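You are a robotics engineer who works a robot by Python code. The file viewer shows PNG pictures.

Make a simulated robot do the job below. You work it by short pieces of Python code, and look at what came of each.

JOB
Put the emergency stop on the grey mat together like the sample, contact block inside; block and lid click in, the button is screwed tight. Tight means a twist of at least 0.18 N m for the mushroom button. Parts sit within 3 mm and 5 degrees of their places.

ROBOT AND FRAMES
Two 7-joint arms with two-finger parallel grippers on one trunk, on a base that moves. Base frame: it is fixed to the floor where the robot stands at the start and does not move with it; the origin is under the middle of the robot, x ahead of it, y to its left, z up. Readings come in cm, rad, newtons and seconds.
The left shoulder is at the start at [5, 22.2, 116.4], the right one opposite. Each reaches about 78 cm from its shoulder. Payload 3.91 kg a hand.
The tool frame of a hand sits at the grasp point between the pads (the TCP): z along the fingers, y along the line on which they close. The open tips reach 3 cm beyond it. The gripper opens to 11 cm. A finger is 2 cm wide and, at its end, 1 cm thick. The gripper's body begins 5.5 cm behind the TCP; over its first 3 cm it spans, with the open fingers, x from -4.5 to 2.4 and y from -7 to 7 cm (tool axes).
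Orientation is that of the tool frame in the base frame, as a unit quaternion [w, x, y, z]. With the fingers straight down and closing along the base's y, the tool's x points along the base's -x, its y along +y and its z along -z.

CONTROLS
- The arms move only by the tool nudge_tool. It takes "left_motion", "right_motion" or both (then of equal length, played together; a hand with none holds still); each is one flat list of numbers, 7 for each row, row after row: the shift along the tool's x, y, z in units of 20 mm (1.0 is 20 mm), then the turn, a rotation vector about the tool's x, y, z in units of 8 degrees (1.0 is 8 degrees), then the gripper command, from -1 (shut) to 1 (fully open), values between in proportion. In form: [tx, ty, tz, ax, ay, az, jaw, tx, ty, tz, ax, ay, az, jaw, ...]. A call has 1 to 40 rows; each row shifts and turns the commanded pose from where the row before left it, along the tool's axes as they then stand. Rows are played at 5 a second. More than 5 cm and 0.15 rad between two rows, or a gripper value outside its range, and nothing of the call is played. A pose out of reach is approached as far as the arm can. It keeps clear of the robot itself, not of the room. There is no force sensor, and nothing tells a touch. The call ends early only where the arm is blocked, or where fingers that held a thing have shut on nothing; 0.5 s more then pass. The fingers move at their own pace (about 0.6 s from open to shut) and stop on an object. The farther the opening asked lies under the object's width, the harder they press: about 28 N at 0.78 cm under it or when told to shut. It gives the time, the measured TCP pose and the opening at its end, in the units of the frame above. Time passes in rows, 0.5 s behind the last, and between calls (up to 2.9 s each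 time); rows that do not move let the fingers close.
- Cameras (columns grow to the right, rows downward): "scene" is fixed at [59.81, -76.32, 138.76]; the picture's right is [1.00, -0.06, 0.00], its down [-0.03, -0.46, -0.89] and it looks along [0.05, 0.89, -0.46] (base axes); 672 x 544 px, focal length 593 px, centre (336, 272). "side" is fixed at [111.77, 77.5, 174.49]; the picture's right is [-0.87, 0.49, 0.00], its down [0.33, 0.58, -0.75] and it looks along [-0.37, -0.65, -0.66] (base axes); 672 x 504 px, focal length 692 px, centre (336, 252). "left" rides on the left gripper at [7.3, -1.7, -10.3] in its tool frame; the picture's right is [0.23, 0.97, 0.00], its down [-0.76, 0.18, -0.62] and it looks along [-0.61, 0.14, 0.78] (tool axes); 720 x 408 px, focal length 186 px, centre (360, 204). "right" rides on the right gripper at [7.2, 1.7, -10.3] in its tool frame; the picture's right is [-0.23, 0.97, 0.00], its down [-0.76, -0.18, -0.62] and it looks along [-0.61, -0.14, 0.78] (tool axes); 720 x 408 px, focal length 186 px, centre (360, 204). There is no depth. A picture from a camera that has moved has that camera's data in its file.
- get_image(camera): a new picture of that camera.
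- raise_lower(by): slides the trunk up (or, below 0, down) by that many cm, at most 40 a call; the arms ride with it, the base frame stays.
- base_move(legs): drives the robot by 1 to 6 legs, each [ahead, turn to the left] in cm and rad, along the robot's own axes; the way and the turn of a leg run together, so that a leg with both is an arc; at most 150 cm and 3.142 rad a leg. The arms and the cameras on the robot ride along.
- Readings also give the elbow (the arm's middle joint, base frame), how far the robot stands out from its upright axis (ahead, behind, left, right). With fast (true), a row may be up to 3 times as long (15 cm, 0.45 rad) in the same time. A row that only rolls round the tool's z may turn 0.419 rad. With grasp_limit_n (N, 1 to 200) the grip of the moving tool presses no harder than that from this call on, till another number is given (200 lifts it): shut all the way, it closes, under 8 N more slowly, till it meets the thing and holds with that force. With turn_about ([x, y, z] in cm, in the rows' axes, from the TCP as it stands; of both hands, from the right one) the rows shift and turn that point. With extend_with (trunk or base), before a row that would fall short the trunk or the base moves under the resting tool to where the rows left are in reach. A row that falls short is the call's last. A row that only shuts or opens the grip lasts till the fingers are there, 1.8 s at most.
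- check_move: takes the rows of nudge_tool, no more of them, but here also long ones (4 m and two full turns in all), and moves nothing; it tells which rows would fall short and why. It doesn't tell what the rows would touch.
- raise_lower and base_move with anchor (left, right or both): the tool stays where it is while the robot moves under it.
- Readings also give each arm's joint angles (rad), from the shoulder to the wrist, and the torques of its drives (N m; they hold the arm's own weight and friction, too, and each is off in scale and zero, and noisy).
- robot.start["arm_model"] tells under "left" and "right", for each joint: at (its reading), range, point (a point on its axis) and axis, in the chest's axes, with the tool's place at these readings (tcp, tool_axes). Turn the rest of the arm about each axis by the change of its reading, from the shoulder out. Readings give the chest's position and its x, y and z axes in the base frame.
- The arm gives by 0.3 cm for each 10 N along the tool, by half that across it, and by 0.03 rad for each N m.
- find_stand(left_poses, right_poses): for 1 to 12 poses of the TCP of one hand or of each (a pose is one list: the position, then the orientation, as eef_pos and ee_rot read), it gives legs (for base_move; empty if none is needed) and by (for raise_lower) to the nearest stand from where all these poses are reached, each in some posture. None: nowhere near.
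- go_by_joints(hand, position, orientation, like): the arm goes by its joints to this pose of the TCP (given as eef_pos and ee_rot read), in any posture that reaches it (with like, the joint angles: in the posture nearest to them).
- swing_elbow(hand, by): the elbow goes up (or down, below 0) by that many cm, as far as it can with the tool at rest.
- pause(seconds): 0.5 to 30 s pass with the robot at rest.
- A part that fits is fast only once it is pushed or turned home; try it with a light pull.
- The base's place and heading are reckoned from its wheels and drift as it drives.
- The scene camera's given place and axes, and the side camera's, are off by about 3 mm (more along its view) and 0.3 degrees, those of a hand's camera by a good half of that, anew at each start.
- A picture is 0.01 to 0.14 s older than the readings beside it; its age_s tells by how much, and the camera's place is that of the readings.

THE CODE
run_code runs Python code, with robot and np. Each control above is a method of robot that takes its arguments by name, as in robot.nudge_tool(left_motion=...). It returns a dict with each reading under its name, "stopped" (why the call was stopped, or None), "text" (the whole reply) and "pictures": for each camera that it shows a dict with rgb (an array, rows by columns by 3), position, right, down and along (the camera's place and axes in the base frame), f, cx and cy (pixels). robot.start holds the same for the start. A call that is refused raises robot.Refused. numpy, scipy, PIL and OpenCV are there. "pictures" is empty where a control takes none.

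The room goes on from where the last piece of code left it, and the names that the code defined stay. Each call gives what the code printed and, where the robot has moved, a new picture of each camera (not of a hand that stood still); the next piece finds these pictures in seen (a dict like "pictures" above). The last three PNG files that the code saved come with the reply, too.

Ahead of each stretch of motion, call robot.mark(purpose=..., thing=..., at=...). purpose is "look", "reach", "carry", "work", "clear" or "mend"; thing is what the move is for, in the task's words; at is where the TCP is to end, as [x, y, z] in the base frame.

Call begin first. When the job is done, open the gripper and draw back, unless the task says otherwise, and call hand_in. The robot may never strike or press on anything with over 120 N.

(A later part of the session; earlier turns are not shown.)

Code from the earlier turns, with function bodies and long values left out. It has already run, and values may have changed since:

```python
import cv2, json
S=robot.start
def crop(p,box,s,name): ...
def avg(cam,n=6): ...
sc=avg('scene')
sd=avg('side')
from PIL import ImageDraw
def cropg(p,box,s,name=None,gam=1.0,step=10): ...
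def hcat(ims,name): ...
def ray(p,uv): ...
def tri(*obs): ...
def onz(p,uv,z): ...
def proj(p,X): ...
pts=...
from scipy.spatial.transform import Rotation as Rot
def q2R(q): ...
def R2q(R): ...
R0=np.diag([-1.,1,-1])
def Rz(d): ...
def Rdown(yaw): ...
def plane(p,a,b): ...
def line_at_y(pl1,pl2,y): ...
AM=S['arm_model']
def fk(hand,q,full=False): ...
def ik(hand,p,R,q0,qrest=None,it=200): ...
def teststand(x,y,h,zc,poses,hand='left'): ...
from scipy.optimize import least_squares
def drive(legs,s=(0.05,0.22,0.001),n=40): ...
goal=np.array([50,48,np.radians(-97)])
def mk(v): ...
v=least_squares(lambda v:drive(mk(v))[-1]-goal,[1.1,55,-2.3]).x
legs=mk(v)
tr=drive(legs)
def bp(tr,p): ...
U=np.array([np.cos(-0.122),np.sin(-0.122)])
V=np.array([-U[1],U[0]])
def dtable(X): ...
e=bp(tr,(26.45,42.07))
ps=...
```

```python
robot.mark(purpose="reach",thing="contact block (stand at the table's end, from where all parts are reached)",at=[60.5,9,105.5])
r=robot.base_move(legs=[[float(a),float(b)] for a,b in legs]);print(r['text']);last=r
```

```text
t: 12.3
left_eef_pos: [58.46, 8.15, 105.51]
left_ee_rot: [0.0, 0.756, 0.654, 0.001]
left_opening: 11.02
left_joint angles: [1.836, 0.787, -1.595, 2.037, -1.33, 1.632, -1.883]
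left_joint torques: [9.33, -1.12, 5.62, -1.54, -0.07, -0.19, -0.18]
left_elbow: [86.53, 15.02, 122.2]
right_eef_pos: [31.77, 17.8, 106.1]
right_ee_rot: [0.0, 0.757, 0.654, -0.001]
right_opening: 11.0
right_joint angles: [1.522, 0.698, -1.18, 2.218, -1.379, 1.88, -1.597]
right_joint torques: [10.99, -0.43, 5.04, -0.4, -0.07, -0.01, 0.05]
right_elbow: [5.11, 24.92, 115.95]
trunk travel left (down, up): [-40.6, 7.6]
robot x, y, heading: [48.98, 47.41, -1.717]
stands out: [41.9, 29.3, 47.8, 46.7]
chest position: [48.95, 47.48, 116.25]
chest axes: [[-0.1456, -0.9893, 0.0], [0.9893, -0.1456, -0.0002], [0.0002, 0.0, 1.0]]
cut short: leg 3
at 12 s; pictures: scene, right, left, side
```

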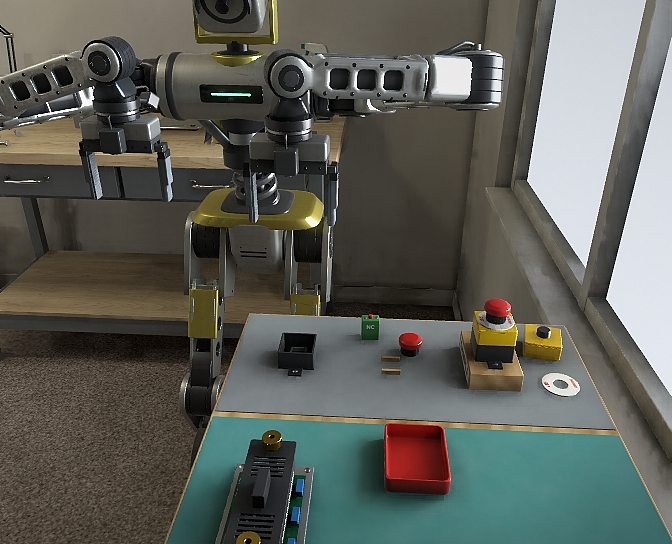

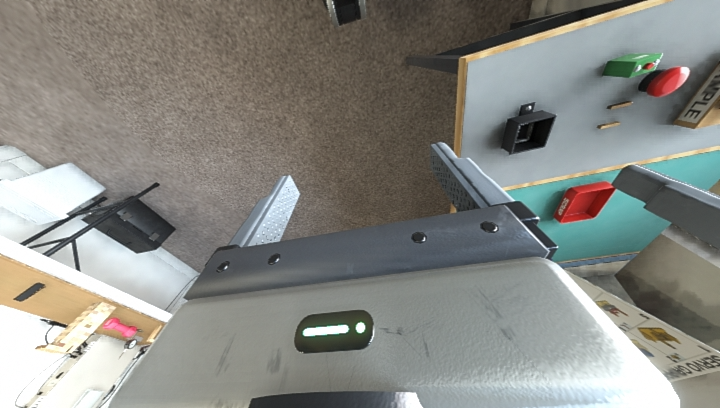

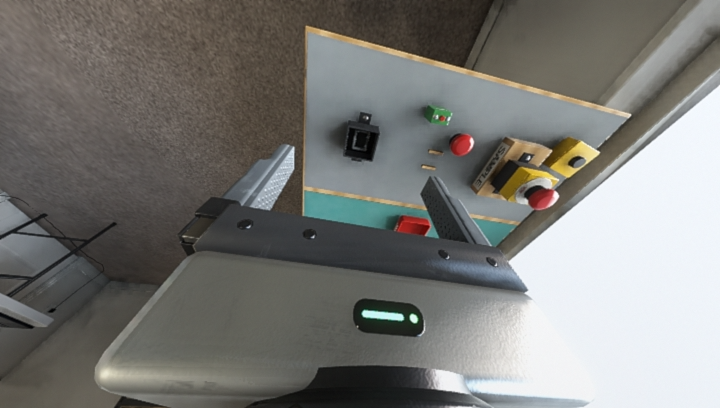

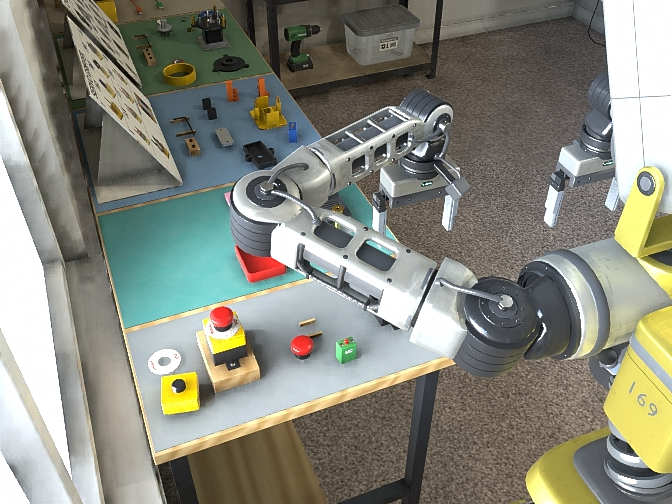

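```python
print(last['stopped'],[k for k in last])
def snap(cam,n=4):
    ims=[]
    for i in range(n):
        r=robot.get_image(camera=cam); p=r['pictures'][cam]; ims.append(np.asarray(p['rgb']).astype(float))
    p=dict(p); p['rgb']=np.mean(ims,0); p['cam']=cam
    for h in ('left','right'):
        src=r if h+'_eef_pos' in r else last
        p[h+'_p']=np.array(src[h+'_eef_pos']);p[h+'_R']=q2R(src[h+'_ee_rot']);p[h+'_o']=src[h+'_opening']
    return p
L1=snap('left');R1=snap('right');sc1=snap('scene');sd1=snap('side')
r=robot.get_image(camera='left');print(r['text'],r.get('left_eef_pos'),r.get('left_ee_rot'))
np.set_printoptions(precision=3)
print({k:v for k,v in L1.items() if k!='rgb'})
cropg(L1,(330,90,490,190),10,'a.png',gam=0.7)
cropg(L1,(460,120,620,220),10,'b.png',gam=0.9)
cropg(R1,(490,40,720,165),7,'c.png',gam=0.7)
```

```text
None ['stopped', 'text', 't', 'left_eef_pos', 'left_ee_rot', 'left_opening', 'left_joint angles', 'left_joint torques', 'left_elbow', 'right_eef_pos', 'right_ee_rot', 'right_opening', 'right_joint angles', 'right_joint torques', 'right_elbow', 'trunk travel left (down, up)', 'robot x, y, heading', 'stands out', 'chest position', 'chest axes', 'cut short', 'pictures']
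taken None None
{'position': array([ 57.83,  15.51, 115.87]), 'right': array([0.996, 0.086, 0.   ]), 'down': array([ 0.067, -0.779,  0.623]), 'along': array([ 0.054, -0.621, -0.782]), 'f': 186.1, 'cx': 360.0, 'cy': 204.0, 'age_s': 0.035, 'cam': 'left', 'left_p': array([ 58.46,   8.15, 105.51]), 'left_R': array([[ 0.144,  0.99 ,  0.002],
       [ 0.99 , -0.144,  0.001],
       [ 0.002,  0.001, -1.   ]]), 'left_o': 11.02, 'right_p': array([ 31.77,  17.8 , 106.1 ]), 'right_R': array([[ 0.145,  0.989, -0.002],
       [ 0.989, -0.145, -0.001],
       [-0.002, -0.001, -1.   ]]), 'right_o': 11.0}
at 12 s; pictures: a.png, b.png, c.png
```

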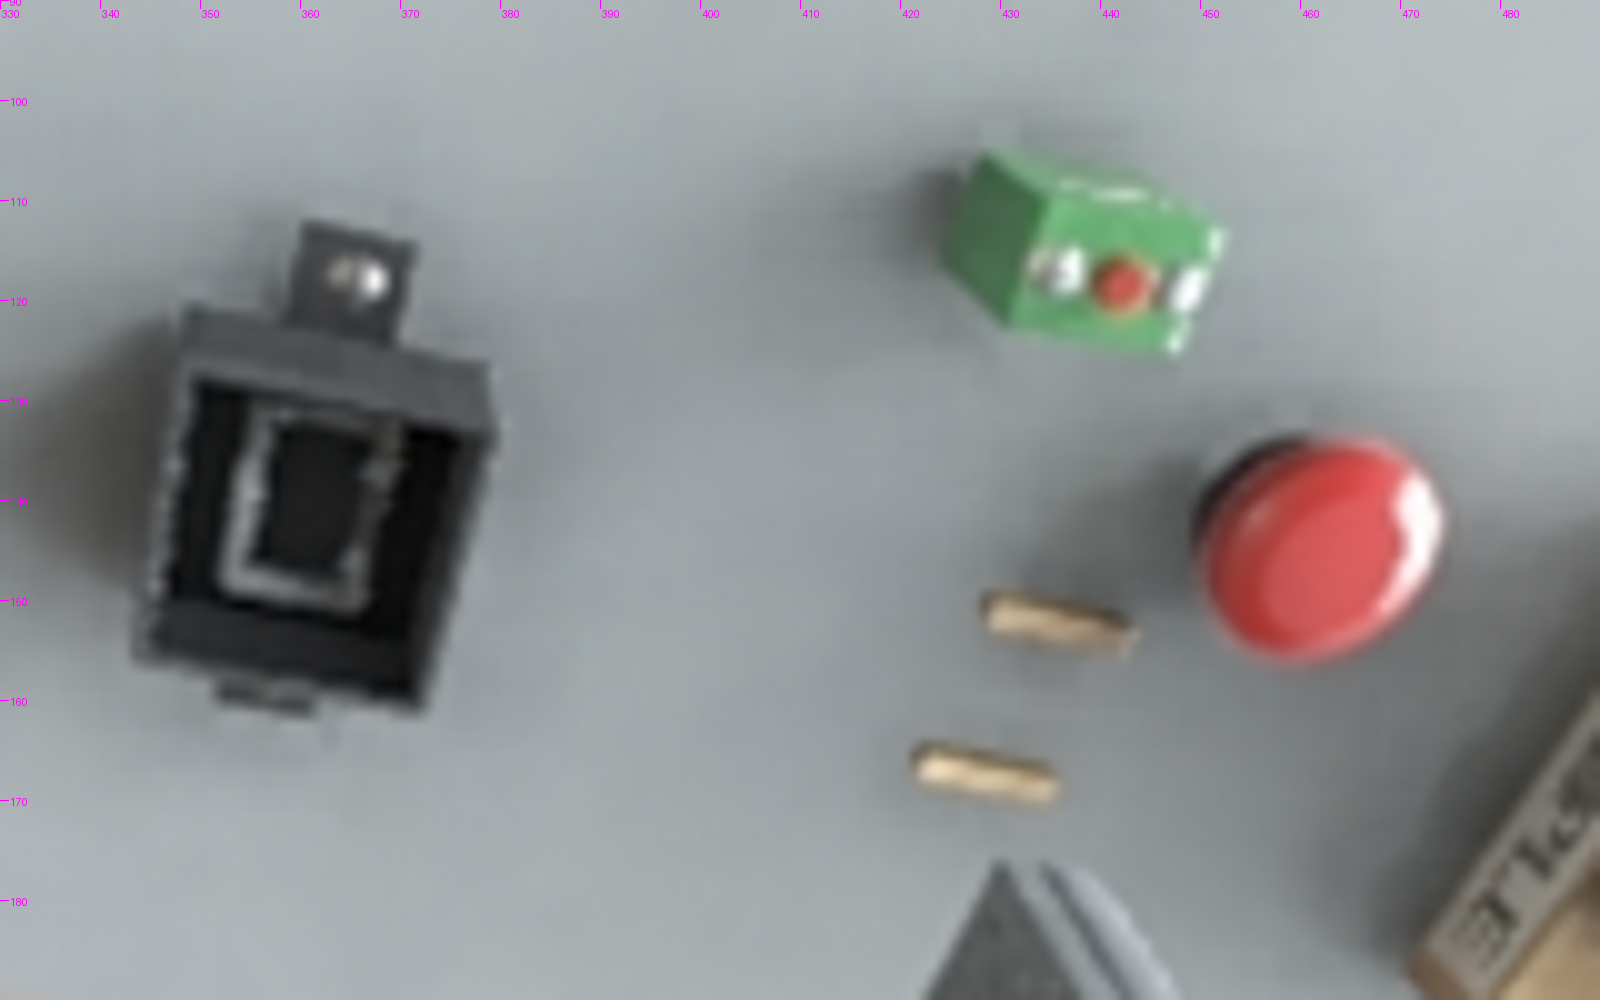

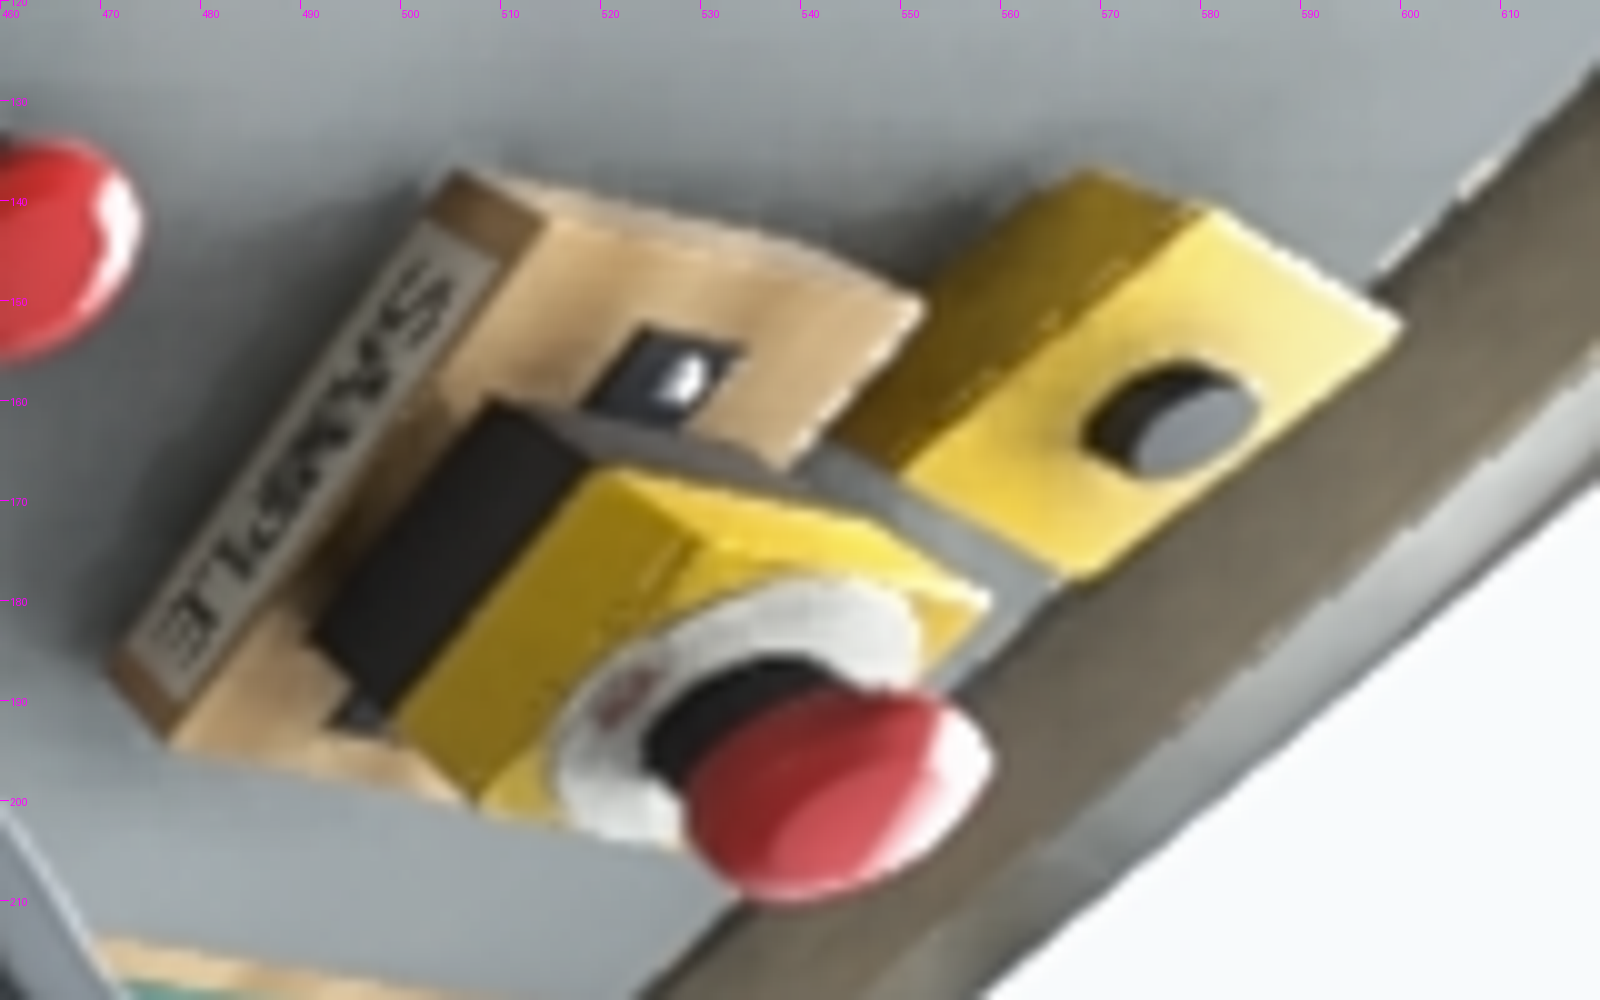

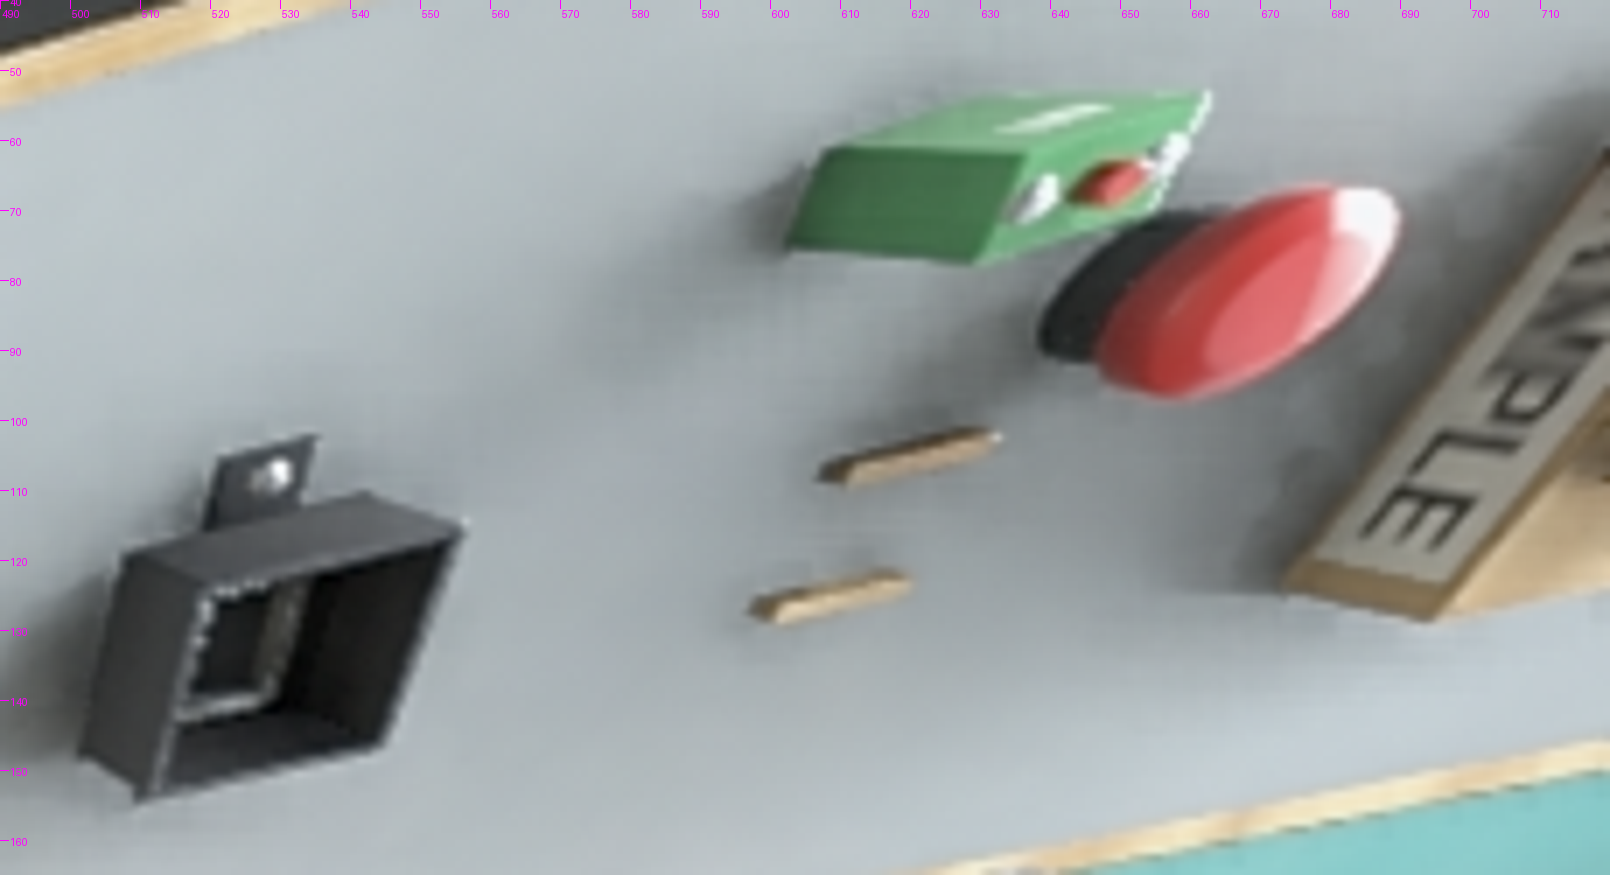

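```python
def overlay(p,box,s,segs=(),pts=(),name=None,gam=1.0,step=10,col=(0,255,255)):
    im=cropg(p,box,s,None,gam,step);d=ImageDraw.Draw(im)
    for sg in segs:
        uv=(proj(p,np.array(sg))-np.array(box[:2]))*s
        d.line([tuple(x) for x in uv],fill=col)
    for X in pts:
        u,v=(proj(p,X)-np.array(box[:2]))*s;d.ellipse([u-2,v-2,u+2,v+2],outline=(255,0,255))
    if name: im.save(name)
    return im
def fingersegs(p,h='left',o=None):
    o=p[h+'_o'] if o is None else o;out=[]
    for sg in (-1,1):
        y0=sg*o/2;y1=sg*(o/2+1)
        for L in ([(1,y0,-3),(1,y0,3),(-1,y0,3),(-1,y0,-3)],[(1,y0,3),(1,y1,3),(-1,y1,3),(-1,y0,3)],[(1,y1,3),(1,y1,0)],[(-1,y1,3),(-1,y1,0)]):
            out.append(p[h+'_p']+np.array(L)@p[h+'_R'].T)
    return out
hcat([overlay(L1,(240,135,310,215),10,fingersegs(L1),gam=0.8),overlay(L1,(410,165,480,245),10,fingersegs(L1),gam=0.8)],'a.png')
hcat([overlay(sc1,(235,160,345,230),8,fingersegs(sc1),gam=0.6),overlay(sc1,(80,150,180,210),8,fingersegs(sc1,'right'),gam=0.6)],'b.png')
hcat([overlay(sd1,(365,185,465,245),8,fingersegs(sd1)),overlay(sd1,(535,175,600,235),8,fingersegs(sd1,'right'))],'c.png')
```

```text
at 12 s; pictures: a.png, b.png, c.png
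```

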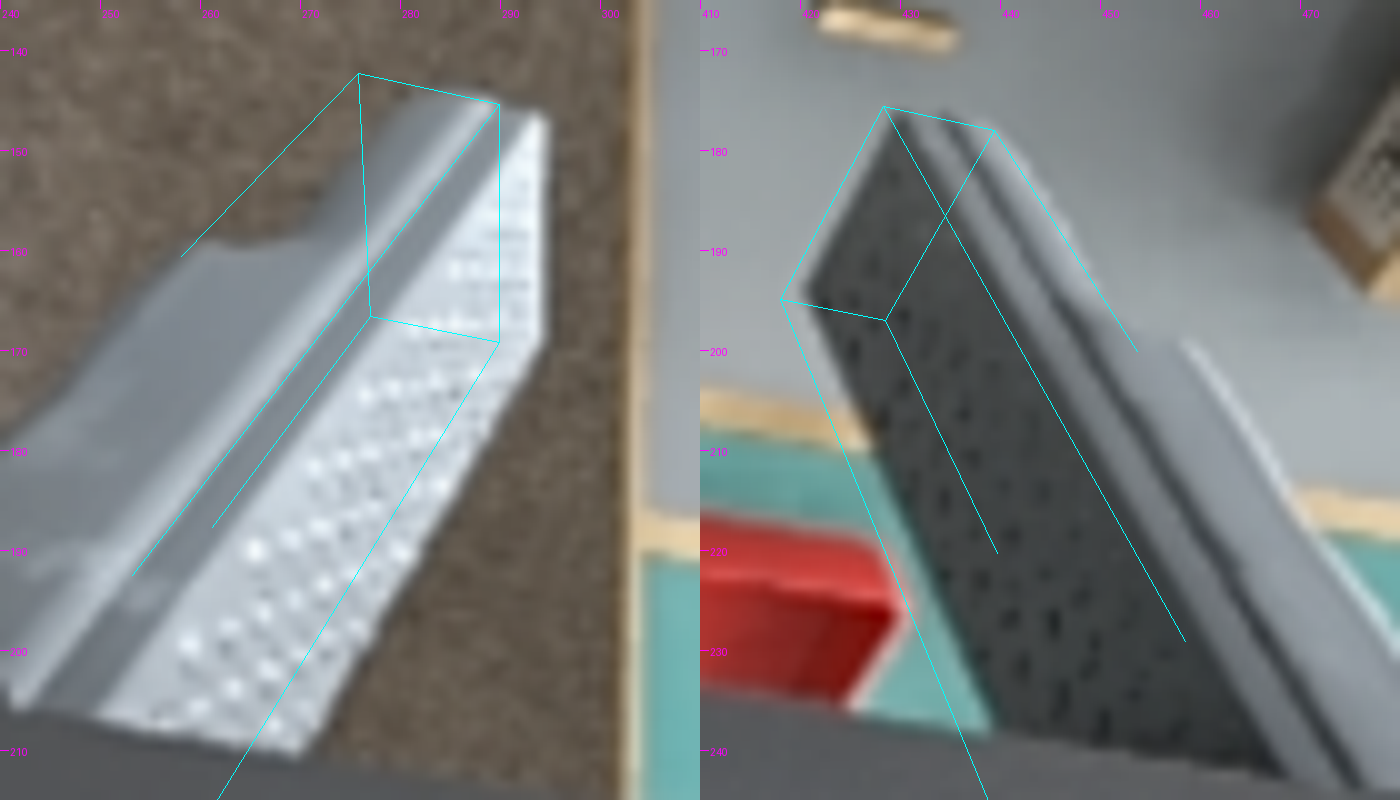

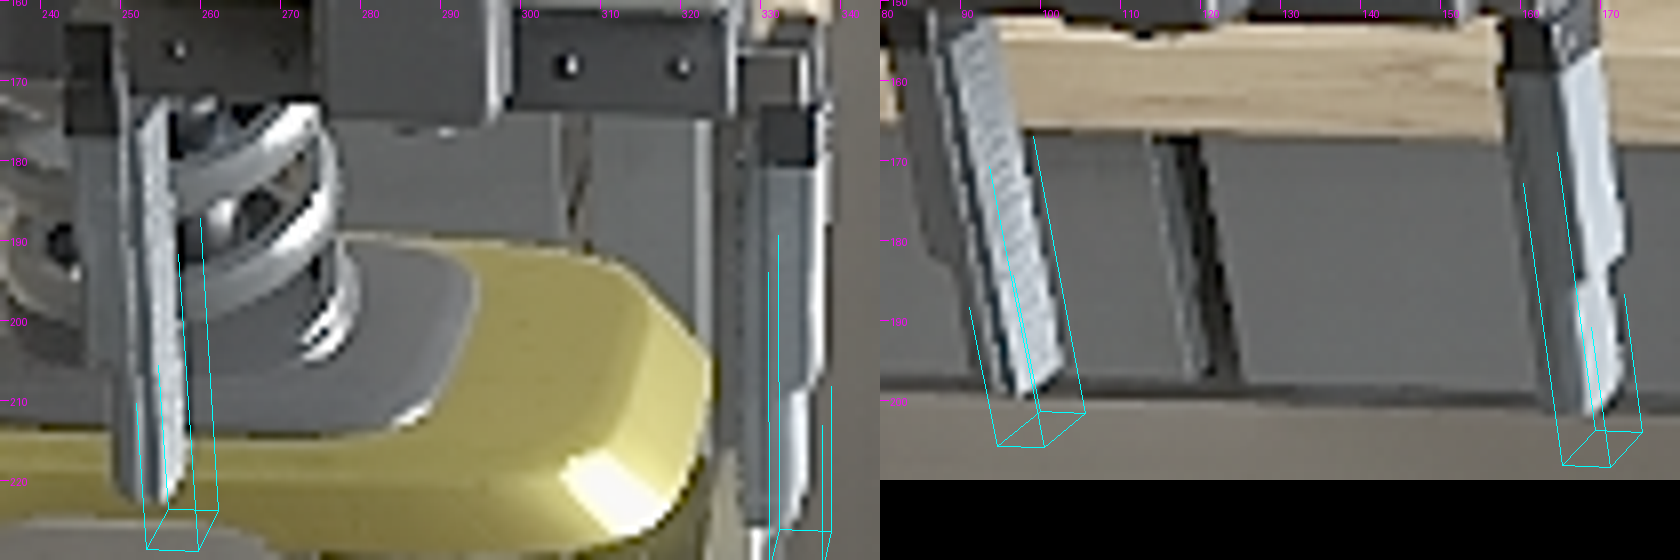

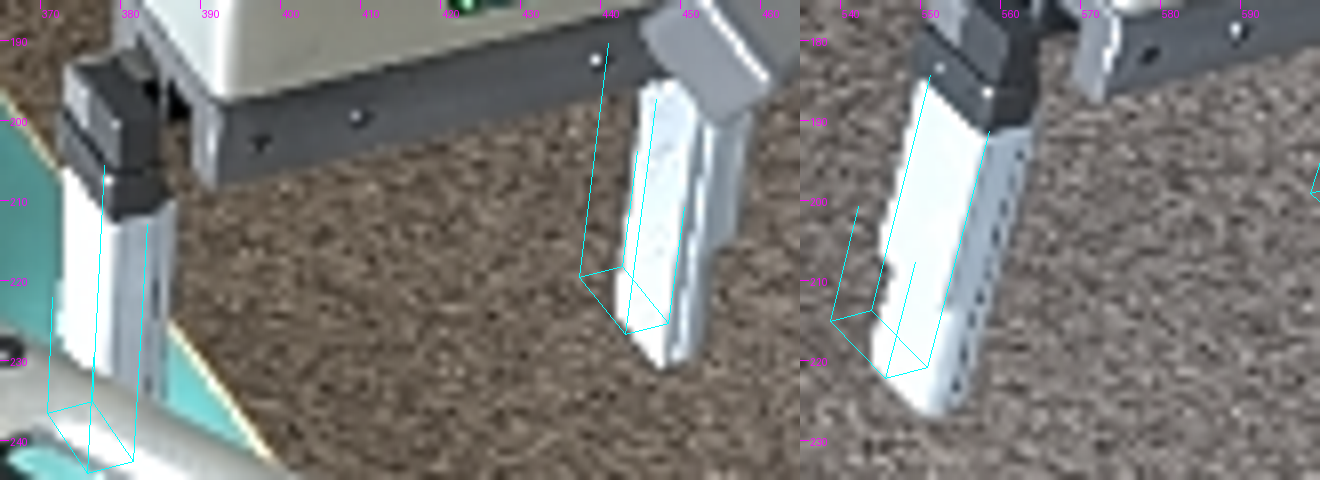

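```python
PAR={}  # name: [value, prior mean, prior sigma]
def par(n,v,s): 
    v=np.atleast_1d(np.array(v,float));PAR[n]=[v.copy(),v.copy(),np.ones_like(v)*s]
for c in ('scene','side'): par('t_'+c,[0,0,0],np.array([.3,.3,.6]));par('r_'+c,[0,0,0],0.3);par('f_'+c,0,0.002)
for c in ('left','right'): par('t_'+c,[0,0,0],np.array([.18,.18,.3]));par('r_'+c,[0,0,0],0.18);par('f_'+c,0,0.002)
par('drift',[0,0,0],2.0)
par('mat',80.3,1)
par('base',[58.4,4.4,-6.7],5);par('basedim',[2.8,3.2],0.3)
par('blk',[71,10,-3],5);par('blkdim',[1.5,0.95,4.0],0.3)
par('lid',[99.2,4.5,-19.5],5);par('liddim',[2.8,3.2,1.1,0.95],0.3)
par('smp',[89.2,0.6,-6.7],5);par('smpdim',[3.0,6.2,9.0],0.5)
par('fing',[1.0,0.0,3.0],np.array([0.05,0.05,0.04]))
def G(): return {k:v[0] for k,v in PAR.items()}
def rv(v): return cv2.Rodrigues(np.radians(np.asarray(v,float)))[0]
def rz(d):
    c,s=np.cos(np.radians(d)),np.sin(np.radians(d));return np.array([[c,-s,0],[s,c,0],[0,0,1]])
def cal(p,g=None):
    g=g or G();c=p['cam'];A=np.array([p['right'],p['down'],p['along']]).T;o=np.array(p['position'],float)
    if 'id' in p and 'n_'+p['id'] in g and c in('left','right'):
        n=g['n_'+p['id']];o=o+n[:3];A=rv(n[3:])@A
    o=o+A@g['t_'+c];A=A@rv(g['r_'+c])
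    if c in('scene','side') and not p.get('start'):
        d=g['drift'];Rd=rz(d[2]);c0=np.array([60,10,0]);o=Rd@(o-c0)+c0+[d[0],d[1],0];A=Rd@A
    q=dict(p);q.update(position=o,right=A[:,0],down=A[:,1],along=A[:,2],f=p['f']*(1+g['f_'+c][0]));return q
def loc(g,n,x,y,z): 
    v=g[n];return rz(v[2])@np.array([x,y,0])+[v[0],v[1],g['mat'][0]+z]
def Bc(sx,sy,top): return lambda g: loc(g,'base',sx*g['basedim'][0],sy*g['basedim'][0],top*g['basedim'][1])
def Kc(sx,sy,top): return lambda g: loc(g,'blk',sx*g['blkdim'][0],sy*g['blkdim'][1],top*g['blkdim'][2])
def Lc(sx,sy,top): return lambda g: loc(g,'lid',sx*g['liddim'][0],sy*g['liddim'][0],top*g['liddim'][1])
def Sc(sx,sy,lv): return lambda g: loc(g,'smp',sx*g['basedim'][0],sy*g['basedim'][0],g['smpdim'][lv])
def Fc(p,h,sx,sy,z=None,outer=0): return lambda g: p[h+'_p']+p[h+'_R']@np.array([sx*g['fing'][0],sy*(p[h+'_o']/2+g['fing'][1]+outer),g['fing'][2] if z is None else z])
def Pt(n): return lambda g:g[n]
OBS=[]
def ob(p,f,uv,s=0.4,tag=''): OBS.append(('p',p,f,np.array(uv,float),s,tag))
def obl(p,f1,f2,uvs,s=0.3,tag=''): OBS.append(('l',p,(f1,f2),np.atleast_2d(np.array(uvs,float)),s,tag))
def obc(p,f,uvs,s=0.3,tag=''): OBS.append(('c',p,f,np.atleast_2d(np.array(uvs,float)),s,tag))
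def resid(g,split=False):
    cache={};out=[]
    for k,p,f,uv,s,tag in OBS:
        if id(p) not in cache: cache[id(p)]=cal(p,g)
        q=cache[id(p)]
        if k=='p': r=proj(q,f(g))-uv
        elif k=='l':
            a=proj(q,f[0](g));b=proj(q,f[1](g));t=(b-a)/np.linalg.norm(b-a);r=(uv-a)@np.array([-t[1],t[0]])
        else:
            c,rad=f(g);o=q['position'];D=q['along']+np.outer((uv[:,0]-q['cx'])/q['f'],q['right'])+np.outer((uv[:,1]-q['cy'])/q['f'],q['down'])
            X=o+D*((c[2]-o[2])/D[:,2])[:,None];e=(X-c);e/=np.linalg.norm(e,axis=1)[:,None];Y=c+e*rad
            a=proj(q,Y);t=proj(q,Y+0.01*np.cross([0,0,1],e))-a;t/=np.linalg.norm(t,axis=1)[:,None]
            r=(uv-a)[:,0]*-t[:,1]+(uv-a)[:,1]*t[:,0]
        out.append(r if split else r/s)
    return out if split else np.concatenate(out)
def solve(show=True,thr=1.0):
    ks=list(PAR);x0=np.concatenate([PAR[k][0] for k in ks]);m=np.concatenate([PAR[k][1] for k in ks]);sg=np.concatenate([PAR[k][2] for k in ks])
    ix=np.cumsum([0]+[len(PAR[k][0]) for k in ks])
    un=lambda x:{k:x[ix[i]:ix[i+1]] for i,k in enumerate(ks)}
    def fun(x):
        r=resid(un(x));r=np.sign(r)*np.sqrt(2*4*(np.sqrt(1+r*r/4)-1));return np.r_[r,(x-m)/sg]
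    s=least_squares(fun,x0,method='lm',max_nfev=25*len(x0));C=np.sqrt(np.diag(np.linalg.inv(s.jac.T@s.jac)))
    for k,v in un(s.x).items(): PAR[k][0]=v.copy()
    if show:
        for k in ks:
            if show is True or k in show: print(k,PAR[k][0],'+-',un(C)[k])
        for o,r in zip(OBS,resid(G(),True)):
            if np.sqrt(np.mean(r**2))>thr: print('  res',o[1]['cam'],o[1].get('id'),o[5],o[3].ravel()[:2],r[:4])
    print('cost',round(2*s.cost,1),'n',len(s.fun)-len(x0))
sc['cam']='scene';sd['cam']='side'
for k,f in {'base -x+y':Bc(-1,1,1),'base +x+y':Bc(1,1,1),'base +x-y':Bc(1,-1,1),'base -x-y':Bc(-1,-1,1),'base bot +x-y':Bc(1,-1,0),
 'lid top -x+y':Lc(-1,1,1),'lid top +x+y':Lc(1,1,1),'lid top +x-y':Lc(1,-1,1),'lid top -x-y':Lc(-1,-1,1),
 'blk top +x+y':Kc(1,1,1),'blk top +x-y':Kc(1,-1,1),'blk top -x-y':Kc(-1,-1,1),'blk top -x+y':Kc(-1,1,1)}.items():
    ob(sc,f,pts[k][0],tag=k);ob(sd,f,pts[k][1],tag=k)
ob(sc,Bc(-1,-1,0),(270+94/12,322+560/12));ob(sd,Bc(1,1,0),(360+260/12,276+606/12));ob(sd,Bc(-1,1,0),(360+590/12,276+500/12))
ob(sc,Kc(-1,-1,0),(350+103/9,305+316/9));ob(sc,Kc(1,-1,0),(350+259/9,305+316/9));ob(sd,Kc(1,1,0),(280+556/9,305+533/9))
cL=lambda x,y:(330+x/10,90+y/10);cR=lambda x,y:(490+x/7,40+y/7);cM=lambda x,y:(460+x/10,120+y/10)
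for f,uv in [(Bc(-1,1,0),cL(183,301)),(Bc(1,1,0),cL(490,362)),(Bc(1,1,1),cL(499,432)),(Bc(1,-1,1),cL(426,716)),(Bc(-1,-1,1),cL(131,660)),
  (Kc(-1,1,0),cL(985,148)),(Kc(-1,-1,0),cL(938,258)),(Kc(-1,-1,1),cL(1005,328)),(Kc(-1,1,1),cL(1052,200)),(Kc(1,1,1),cL(1228,229)),(Kc(1,-1,1),cL(1178,356)),
  (Lc(-1,1,1),cM(1210,204)),(Lc(1,1,1),cM(1408,322)),(Lc(1,-1,1),cM(1080,585)),(Lc(-1,-1,1),cM(897,476)),
  (Sc(-1,1,0),cM(492,396)),(Sc(-1,-1,0),cM(305,638)),(Sc(-1,1,1),cM(594,465)),(Sc(-1,-1,1),cM(388,718)),(Sc(1,1,2),cM(994,597)),(Sc(-1,-1,2),cM(476,808))]: ob(L1,f,uv)
for f,uv in [(Bc(-1,1,0),cR(123,553)),(Bc(1,1,0),cR(366,490)),(Bc(1,1,1),cR(470,522)),(Bc(1,-1,1),cR(385,747)),(Bc(-1,-1,1),cR(135,803)),(Bc(-1,-1,0),cR(77,757)),
  (Kc(-1,1,0),cR(825,147)),(Kc(-1,-1,0),cR(785,250)),(Kc(-1,-1,1),cR(975,266)),(Kc(-1,1,1),cR(1030,152)),(Kc(1,1,1),cR(1213,89))]: ob(R1,f,uv,0.5)
cS=lambda x,y:(450+x/6,290+y/6);cD=lambda x,y:(140+(x-840)/6,295+y/6)
for f,uv in [(Sc(-1,-1,0),cS(152,429)),(Sc(1,-1,0),cS(377,437)),(Sc(-1,-1,1),cS(164,332)),(Sc(1,-1,1),cS(394,338)),(Sc(-1,1,2),cS(144,125))]: ob(sc,f,uv)
for f,uv in [(Sc(1,1,0),cD(1291,426)),(Sc(-1,1,0),cD(1483,366)),(Sc(1,1,1),cD(1277,356)),(Sc(-1,1,1),cD(1476,297)),(Sc(1,-1,2),cD(1211,149)),(Sc(-1,-1,2),cD(1412,95))]: ob(sd,f,uv)
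# fingers
ob(L1,Fc(L1,'left',1,-1),(294.5,146.3),0.4,'f');ob(L1,Fc(L1,'left',-1,-1),(294.6,169.5),0.5,'f');ob(L1,Fc(L1,'left',1,1),(430,175.8),0.4,'f');ob(L1,Fc(L1,'left',-1,1),(419.8,194.3),0.4,'f')
for sx,sy,uv in [(1,-1,(249.7,206.2)),(-1,-1,(270.2,210.3)),(1,1,(468.8,242.5)),(-1,1,(439.5,238.3))]: obl(L1,Fc(L1,'left',sx,sy),Fc(L1,'left',sx,sy,-2),uv,0.6,'fl')
ob(sc,Fc(L1,'left',-1,-1),(235+165/8,160+505/8),0.6,'f');ob(sc,Fc(L1,'left',-1,1),(235+748/8,160+527/8),0.6,'f')
ob(sc,Fc(L1,'right',-1,-1),(80+143/8,150+398/8),0.8,'f');ob(sc,Fc(L1,'right',1,-1),(80+186/8,150+366/8),0.8,'f')
ob(sd,Fc(L1,'left',1,-1),(365+664/8,185+369/8),0.6,'f');ob(sd,Fc(L1,'left',-1,-1),(365+615/8,185+315/8),0.6,'f')
solve()
```

```text
t_scene [-0.012  0.304  0.347] +- [0.277 0.239 0.446]
r_scene [-0.096  0.154 -0.088] +- [0.151 0.168 0.126]
f_scene [0.] +- [0.002]
t_side [0.    0.077 0.013] +- [0.278 0.259 0.458]
r_side [ 0.131  0.088 -0.278] +- [0.144 0.151 0.17 ]
f_side [0.] +- [0.002]
t_left [-0.206  0.041 -0.329] +- [0.036 0.046 0.095]
r_left [-0.081 -0.144  0.032] +- [0.125 0.122 0.097]
f_left [-0.001] +- [0.002]
t_right [ 0.048  0.081 -0.055] +- [0.127 0.12  0.163]
r_right [-0.121  0.057 -0.048] +- [0.147 0.153 0.135]
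f_right [-0.] +- [0.002]
drift [ 0.359 -0.913  0.374] +- [0.325 0.403 0.232]
mat [80.213] +- [0.106]
base [58.763  3.178 -6.417] +- [0.045 0.059 0.277]
basedim [2.841 3.143] +- [0.013 0.042]
blk [71.259  8.965 -2.903] +- [0.063 0.063 0.57 ]
blkdim [1.452 0.96  3.937] +- [0.017 0.017 0.039]
lid [ 99.487   3.537 -18.529] +- [0.149 0.111 0.345]
liddim [2.881 3.088 1.1   0.95 ] +- [0.019 0.067 0.3   0.3  ]
smp [89.599 -0.432 -6.355] +- [0.112 0.096 0.327]
smpdim [2.973 5.973 8.663] +- [0.063 0.063 0.066]
fing [0.992 0.034 3.002] +- [0.016 0.031 0.039]
  res right None  [509.286 154.714] [ 1.703 -0.062]
cost 126.4 n 174
at 12 s; pictures: none, as the robot has not moved
```

```python
from scipy.spatial.transform import Slerp
LOG=[]
def pose(): return np.array(last['left_eef_pos'],float),q2R(last['left_ee_rot'])
def yaw_of(R): 
    M=R@R0.T;return np.degrees(np.arctan2(M[1,0]-M[0,1],M[0,0]+M[1,1]))
def tilt_of(R): return np.degrees(R[:2,2])
def jaw(o): return float(np.clip(o/5.5-1,-1,1))
def rows_from(seq,p0,Rs):
    rows=[];p=p0;R=Rs
    for pn,Rn,j in seq:
        rows+=list(R.T@(pn-p)/2)+list(np.degrees(Rot.from_matrix(R.T@Rn).as_rotvec())/8)+[j];p,R=pn,Rn
    return [float(x) for x in rows]
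def smooth_path(W,rad=3.0):
    W=[np.array(w,float) for w in W];out=[W[0]]
    for i in range(1,len(W)-1):
        a,b,c=W[i-1],W[i],W[i+1];la=np.linalg.norm((a-b)[:3]);lc=np.linalg.norm((c-b)[:3])
        A=b+(a-b)*min(rad/max(la,1e-6),0.5);C=b+(c-b)*min(rad/max(lc,1e-6),0.5)
        for t in np.linspace(0,1,12): out.append((1-t)**2*A+2*t*(1-t)*b+t*t*C)
    out.append(W[-1]);return np.array(out)
JAW=1.0
def plan(wps,j=None,v=3.0,w=7.6,jspan=(0,0.7),rad=3.0,start=None,Rend=None,ramp=2.5):
    # wps: [x,y,z,yaw(unwrapped)]
    p0,Rs=start or pose();y0=yaw_of(Rs);y0+=360*np.round((YAW-y0)/360)
    path=smooth_path([list(p0)+[y0]]+list(wps),rad)
    d=np.diff(path,axis=0);c=np.r_[0,np.cumsum(np.maximum(np.linalg.norm(d[:,:3],axis=1)/v,np.abs(d[:,3])/w)+1e-9)]
    n=1
    while True:
        k=np.arange(n)+0.5;sp=np.minimum(1,np.minimum(k+0.3,n-k+0.3)/ramp)
        if sp.sum()>=c[-1]:break
        n+=1
    s=np.cumsum(sp)/sp.sum();E0=Rot.from_matrix(Rs@Rdown(y0).T).as_rotvec();E1=np.zeros(3) if Rend is None else np.radians(Rend)
    seq=[];j1=JAW if j is None else j
    for i,si in enumerate(s):
        x=np.array([np.interp(si*c[-1],c,path[:,k]) for k in range(4)]);f=np.clip(((i+1)/n-jspan[0])/(jspan[1]-jspan[0]),0,1)
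        seq.append((x[:3],Rot.from_rotvec(E0*(1-si)+E1*si).as_matrix()@Rdown(x[3]),JAW+(j1-JAW)*f))
    return rows_from(seq,p0,Rs),seq
def status():
    p,R=pose();print('t',last['t'],'p',p,'yaw %.2f'%yaw_of(R),'tilt',tilt_of(R),'open',last['left_opening'],'stop',last['stopped'],'\n  q',last['left_joint angles'],'tau',last['left_joint torques'],'elbow',last['left_elbow'],'chest',last['chest position'])
def play(rows,**kw):
    global last,JAW
    r=robot.nudge_tool(left_motion=[float(x) for x in rows],**kw);last={**last,**r};JAW=rows[-1];LOG.append({k:v for k,v in r.items() if k!='pictures'})
    extra=[k for k in r if k not in S]
    if extra: print({k:r[k] for k in extra})
    status();return r
def go(wps,limit=None,**kw):
    global YAW
    rows,seq=plan(wps,**kw);assert len(rows)<=280,len(rows)//7
    r=play(rows,**({} if limit is None else {'grasp_limit_n':limit}));YAW=wps[-1][3];return r
YAW=-98.3
wps=[[71.26,8.97,96,-12],[71.26,8.97,90,-2.9]]
rows,seq=plan(wps,j=jaw(4.6));print(len(seq));print(robot.check_move(left_motion=rows)['text'])
robot.mark(purpose="reach",thing="contact block",at=[71.26,8.97,85.2])
r=go(wps,j=jaw(4.6));print(r['text'])
```

```text
15
every row is in reach
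{"left joints allow a turn about the tool's z of": [2.443, -3.491]}
t 15.8 p [71.26  9.08 89.92] yaw -2.98 tilt [-0.117 -0.112] open 4.56 stop None 
  q [1.587, 1.218, -1.869, 2.162, -1.726, 1.332, -0.513] tau [6.75, -0.92, 4.63, 0.86, -0.11, -0.24, -0.1] elbow [95.44, 23.23, 115.72] chest [48.94, 47.48, 116.29]
t: 15.8
left_eef_pos: [71.26, 9.08, 89.92]
left_ee_rot: [-0.001, 0.026, 1.0, -0.001]
left_opening: 4.56
left_joint angles: [1.587, 1.218, -1.869, 2.162, -1.726, 1.332, -0.513]
left_joint torques: [6.75, -0.92, 4.63, 0.86, -0.11, -0.24, -0.1]
left_elbow: [95.44, 23.23, 115.72]
right_eef_pos: [31.75, 17.81, 106.1]
right_ee_rot: [0.0, 0.757, 0.654, -0.001]
right_opening: 11.0
right_joint angles: [1.52, 0.698, -1.18, 2.218, -1.379, 1.878, -1.597]
right_joint torques: [10.45, 0.19, 5.27, -0.15, -0.01, -0.01, 0.01]
right_elbow: [5.11, 24.92, 115.95]
left joints allow a turn about the tool's z of: [2.443, -3.491]
trunk travel left (down, up): [-40.6, 7.6]
robot x, y, heading: [48.98, 47.41, -1.717]
stands out: [40.5, 29.3, 56.1, 46.7]
chest position: [48.94, 47.48, 116.29]
chest axes: [[-0.1457, -0.9893, 0.0], [0.9893, -0.1457, 0.0], [0.0, 0.0, 1.0]]
at 16 s; pictures: scene, left, side
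```

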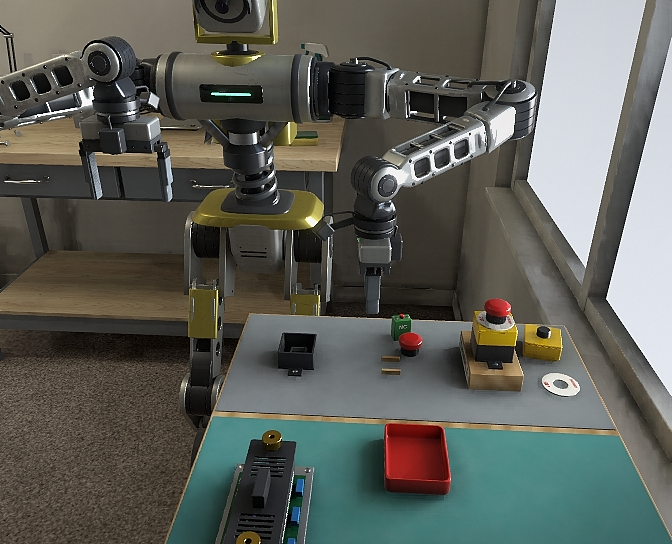

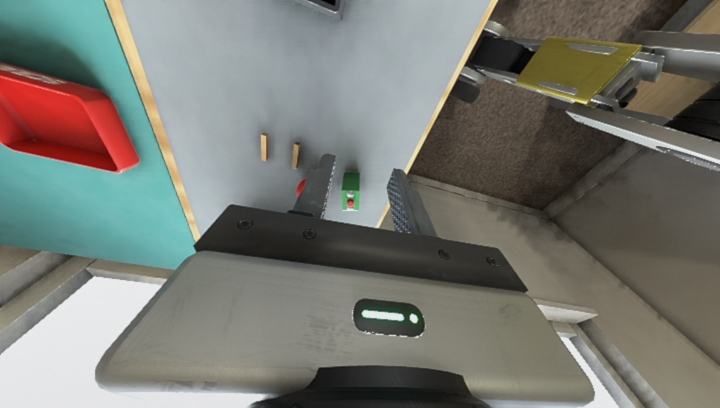

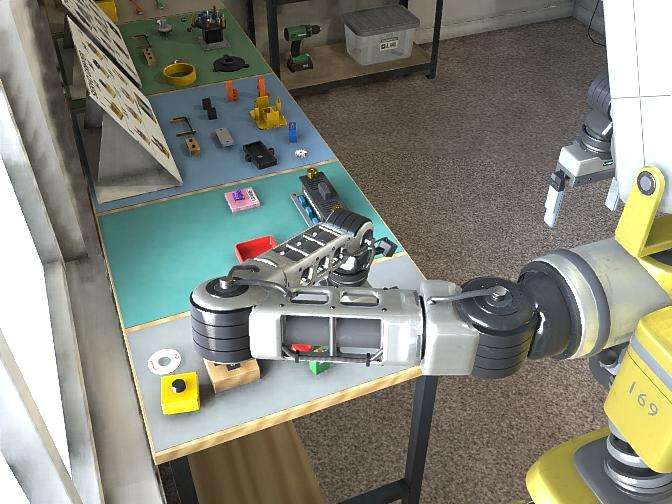

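```python
L2=snap('left');sc2=snap('scene');sd2=snap('side');R2=snap('right')
def boxsegs(C,g=None):
    g=g or G();cs=[(-1,-1),(1,-1),(1,1),(-1,1),(-1,-1)]
    return [[C(a,b,t)(g) for a,b in cs] for t in (0,1)]+[[C(a,b,0)(g),C(a,b,1)(g)] for a,b in cs[:4]]
hcat([overlay(cal(L2),(290,145,420,225),8,fingersegs(L2),gam=0.7),cropg(sd2,(285,335,345,385),8)],'a.png')
overlay(cal(sc2),(265,270,595,410),5,fingersegs(sc2)+boxsegs(Bc)+boxsegs(Kc)+boxsegs(Lc),name='b.png',gam=0.8)
hcat([cropg(sc2,(380,305,430,360),12,gam=0.8),cropg(R2,(590,30,720,110),8)],'c.png')
```

```text
at 16 s; pictures: a.png, b.png, c.png
```

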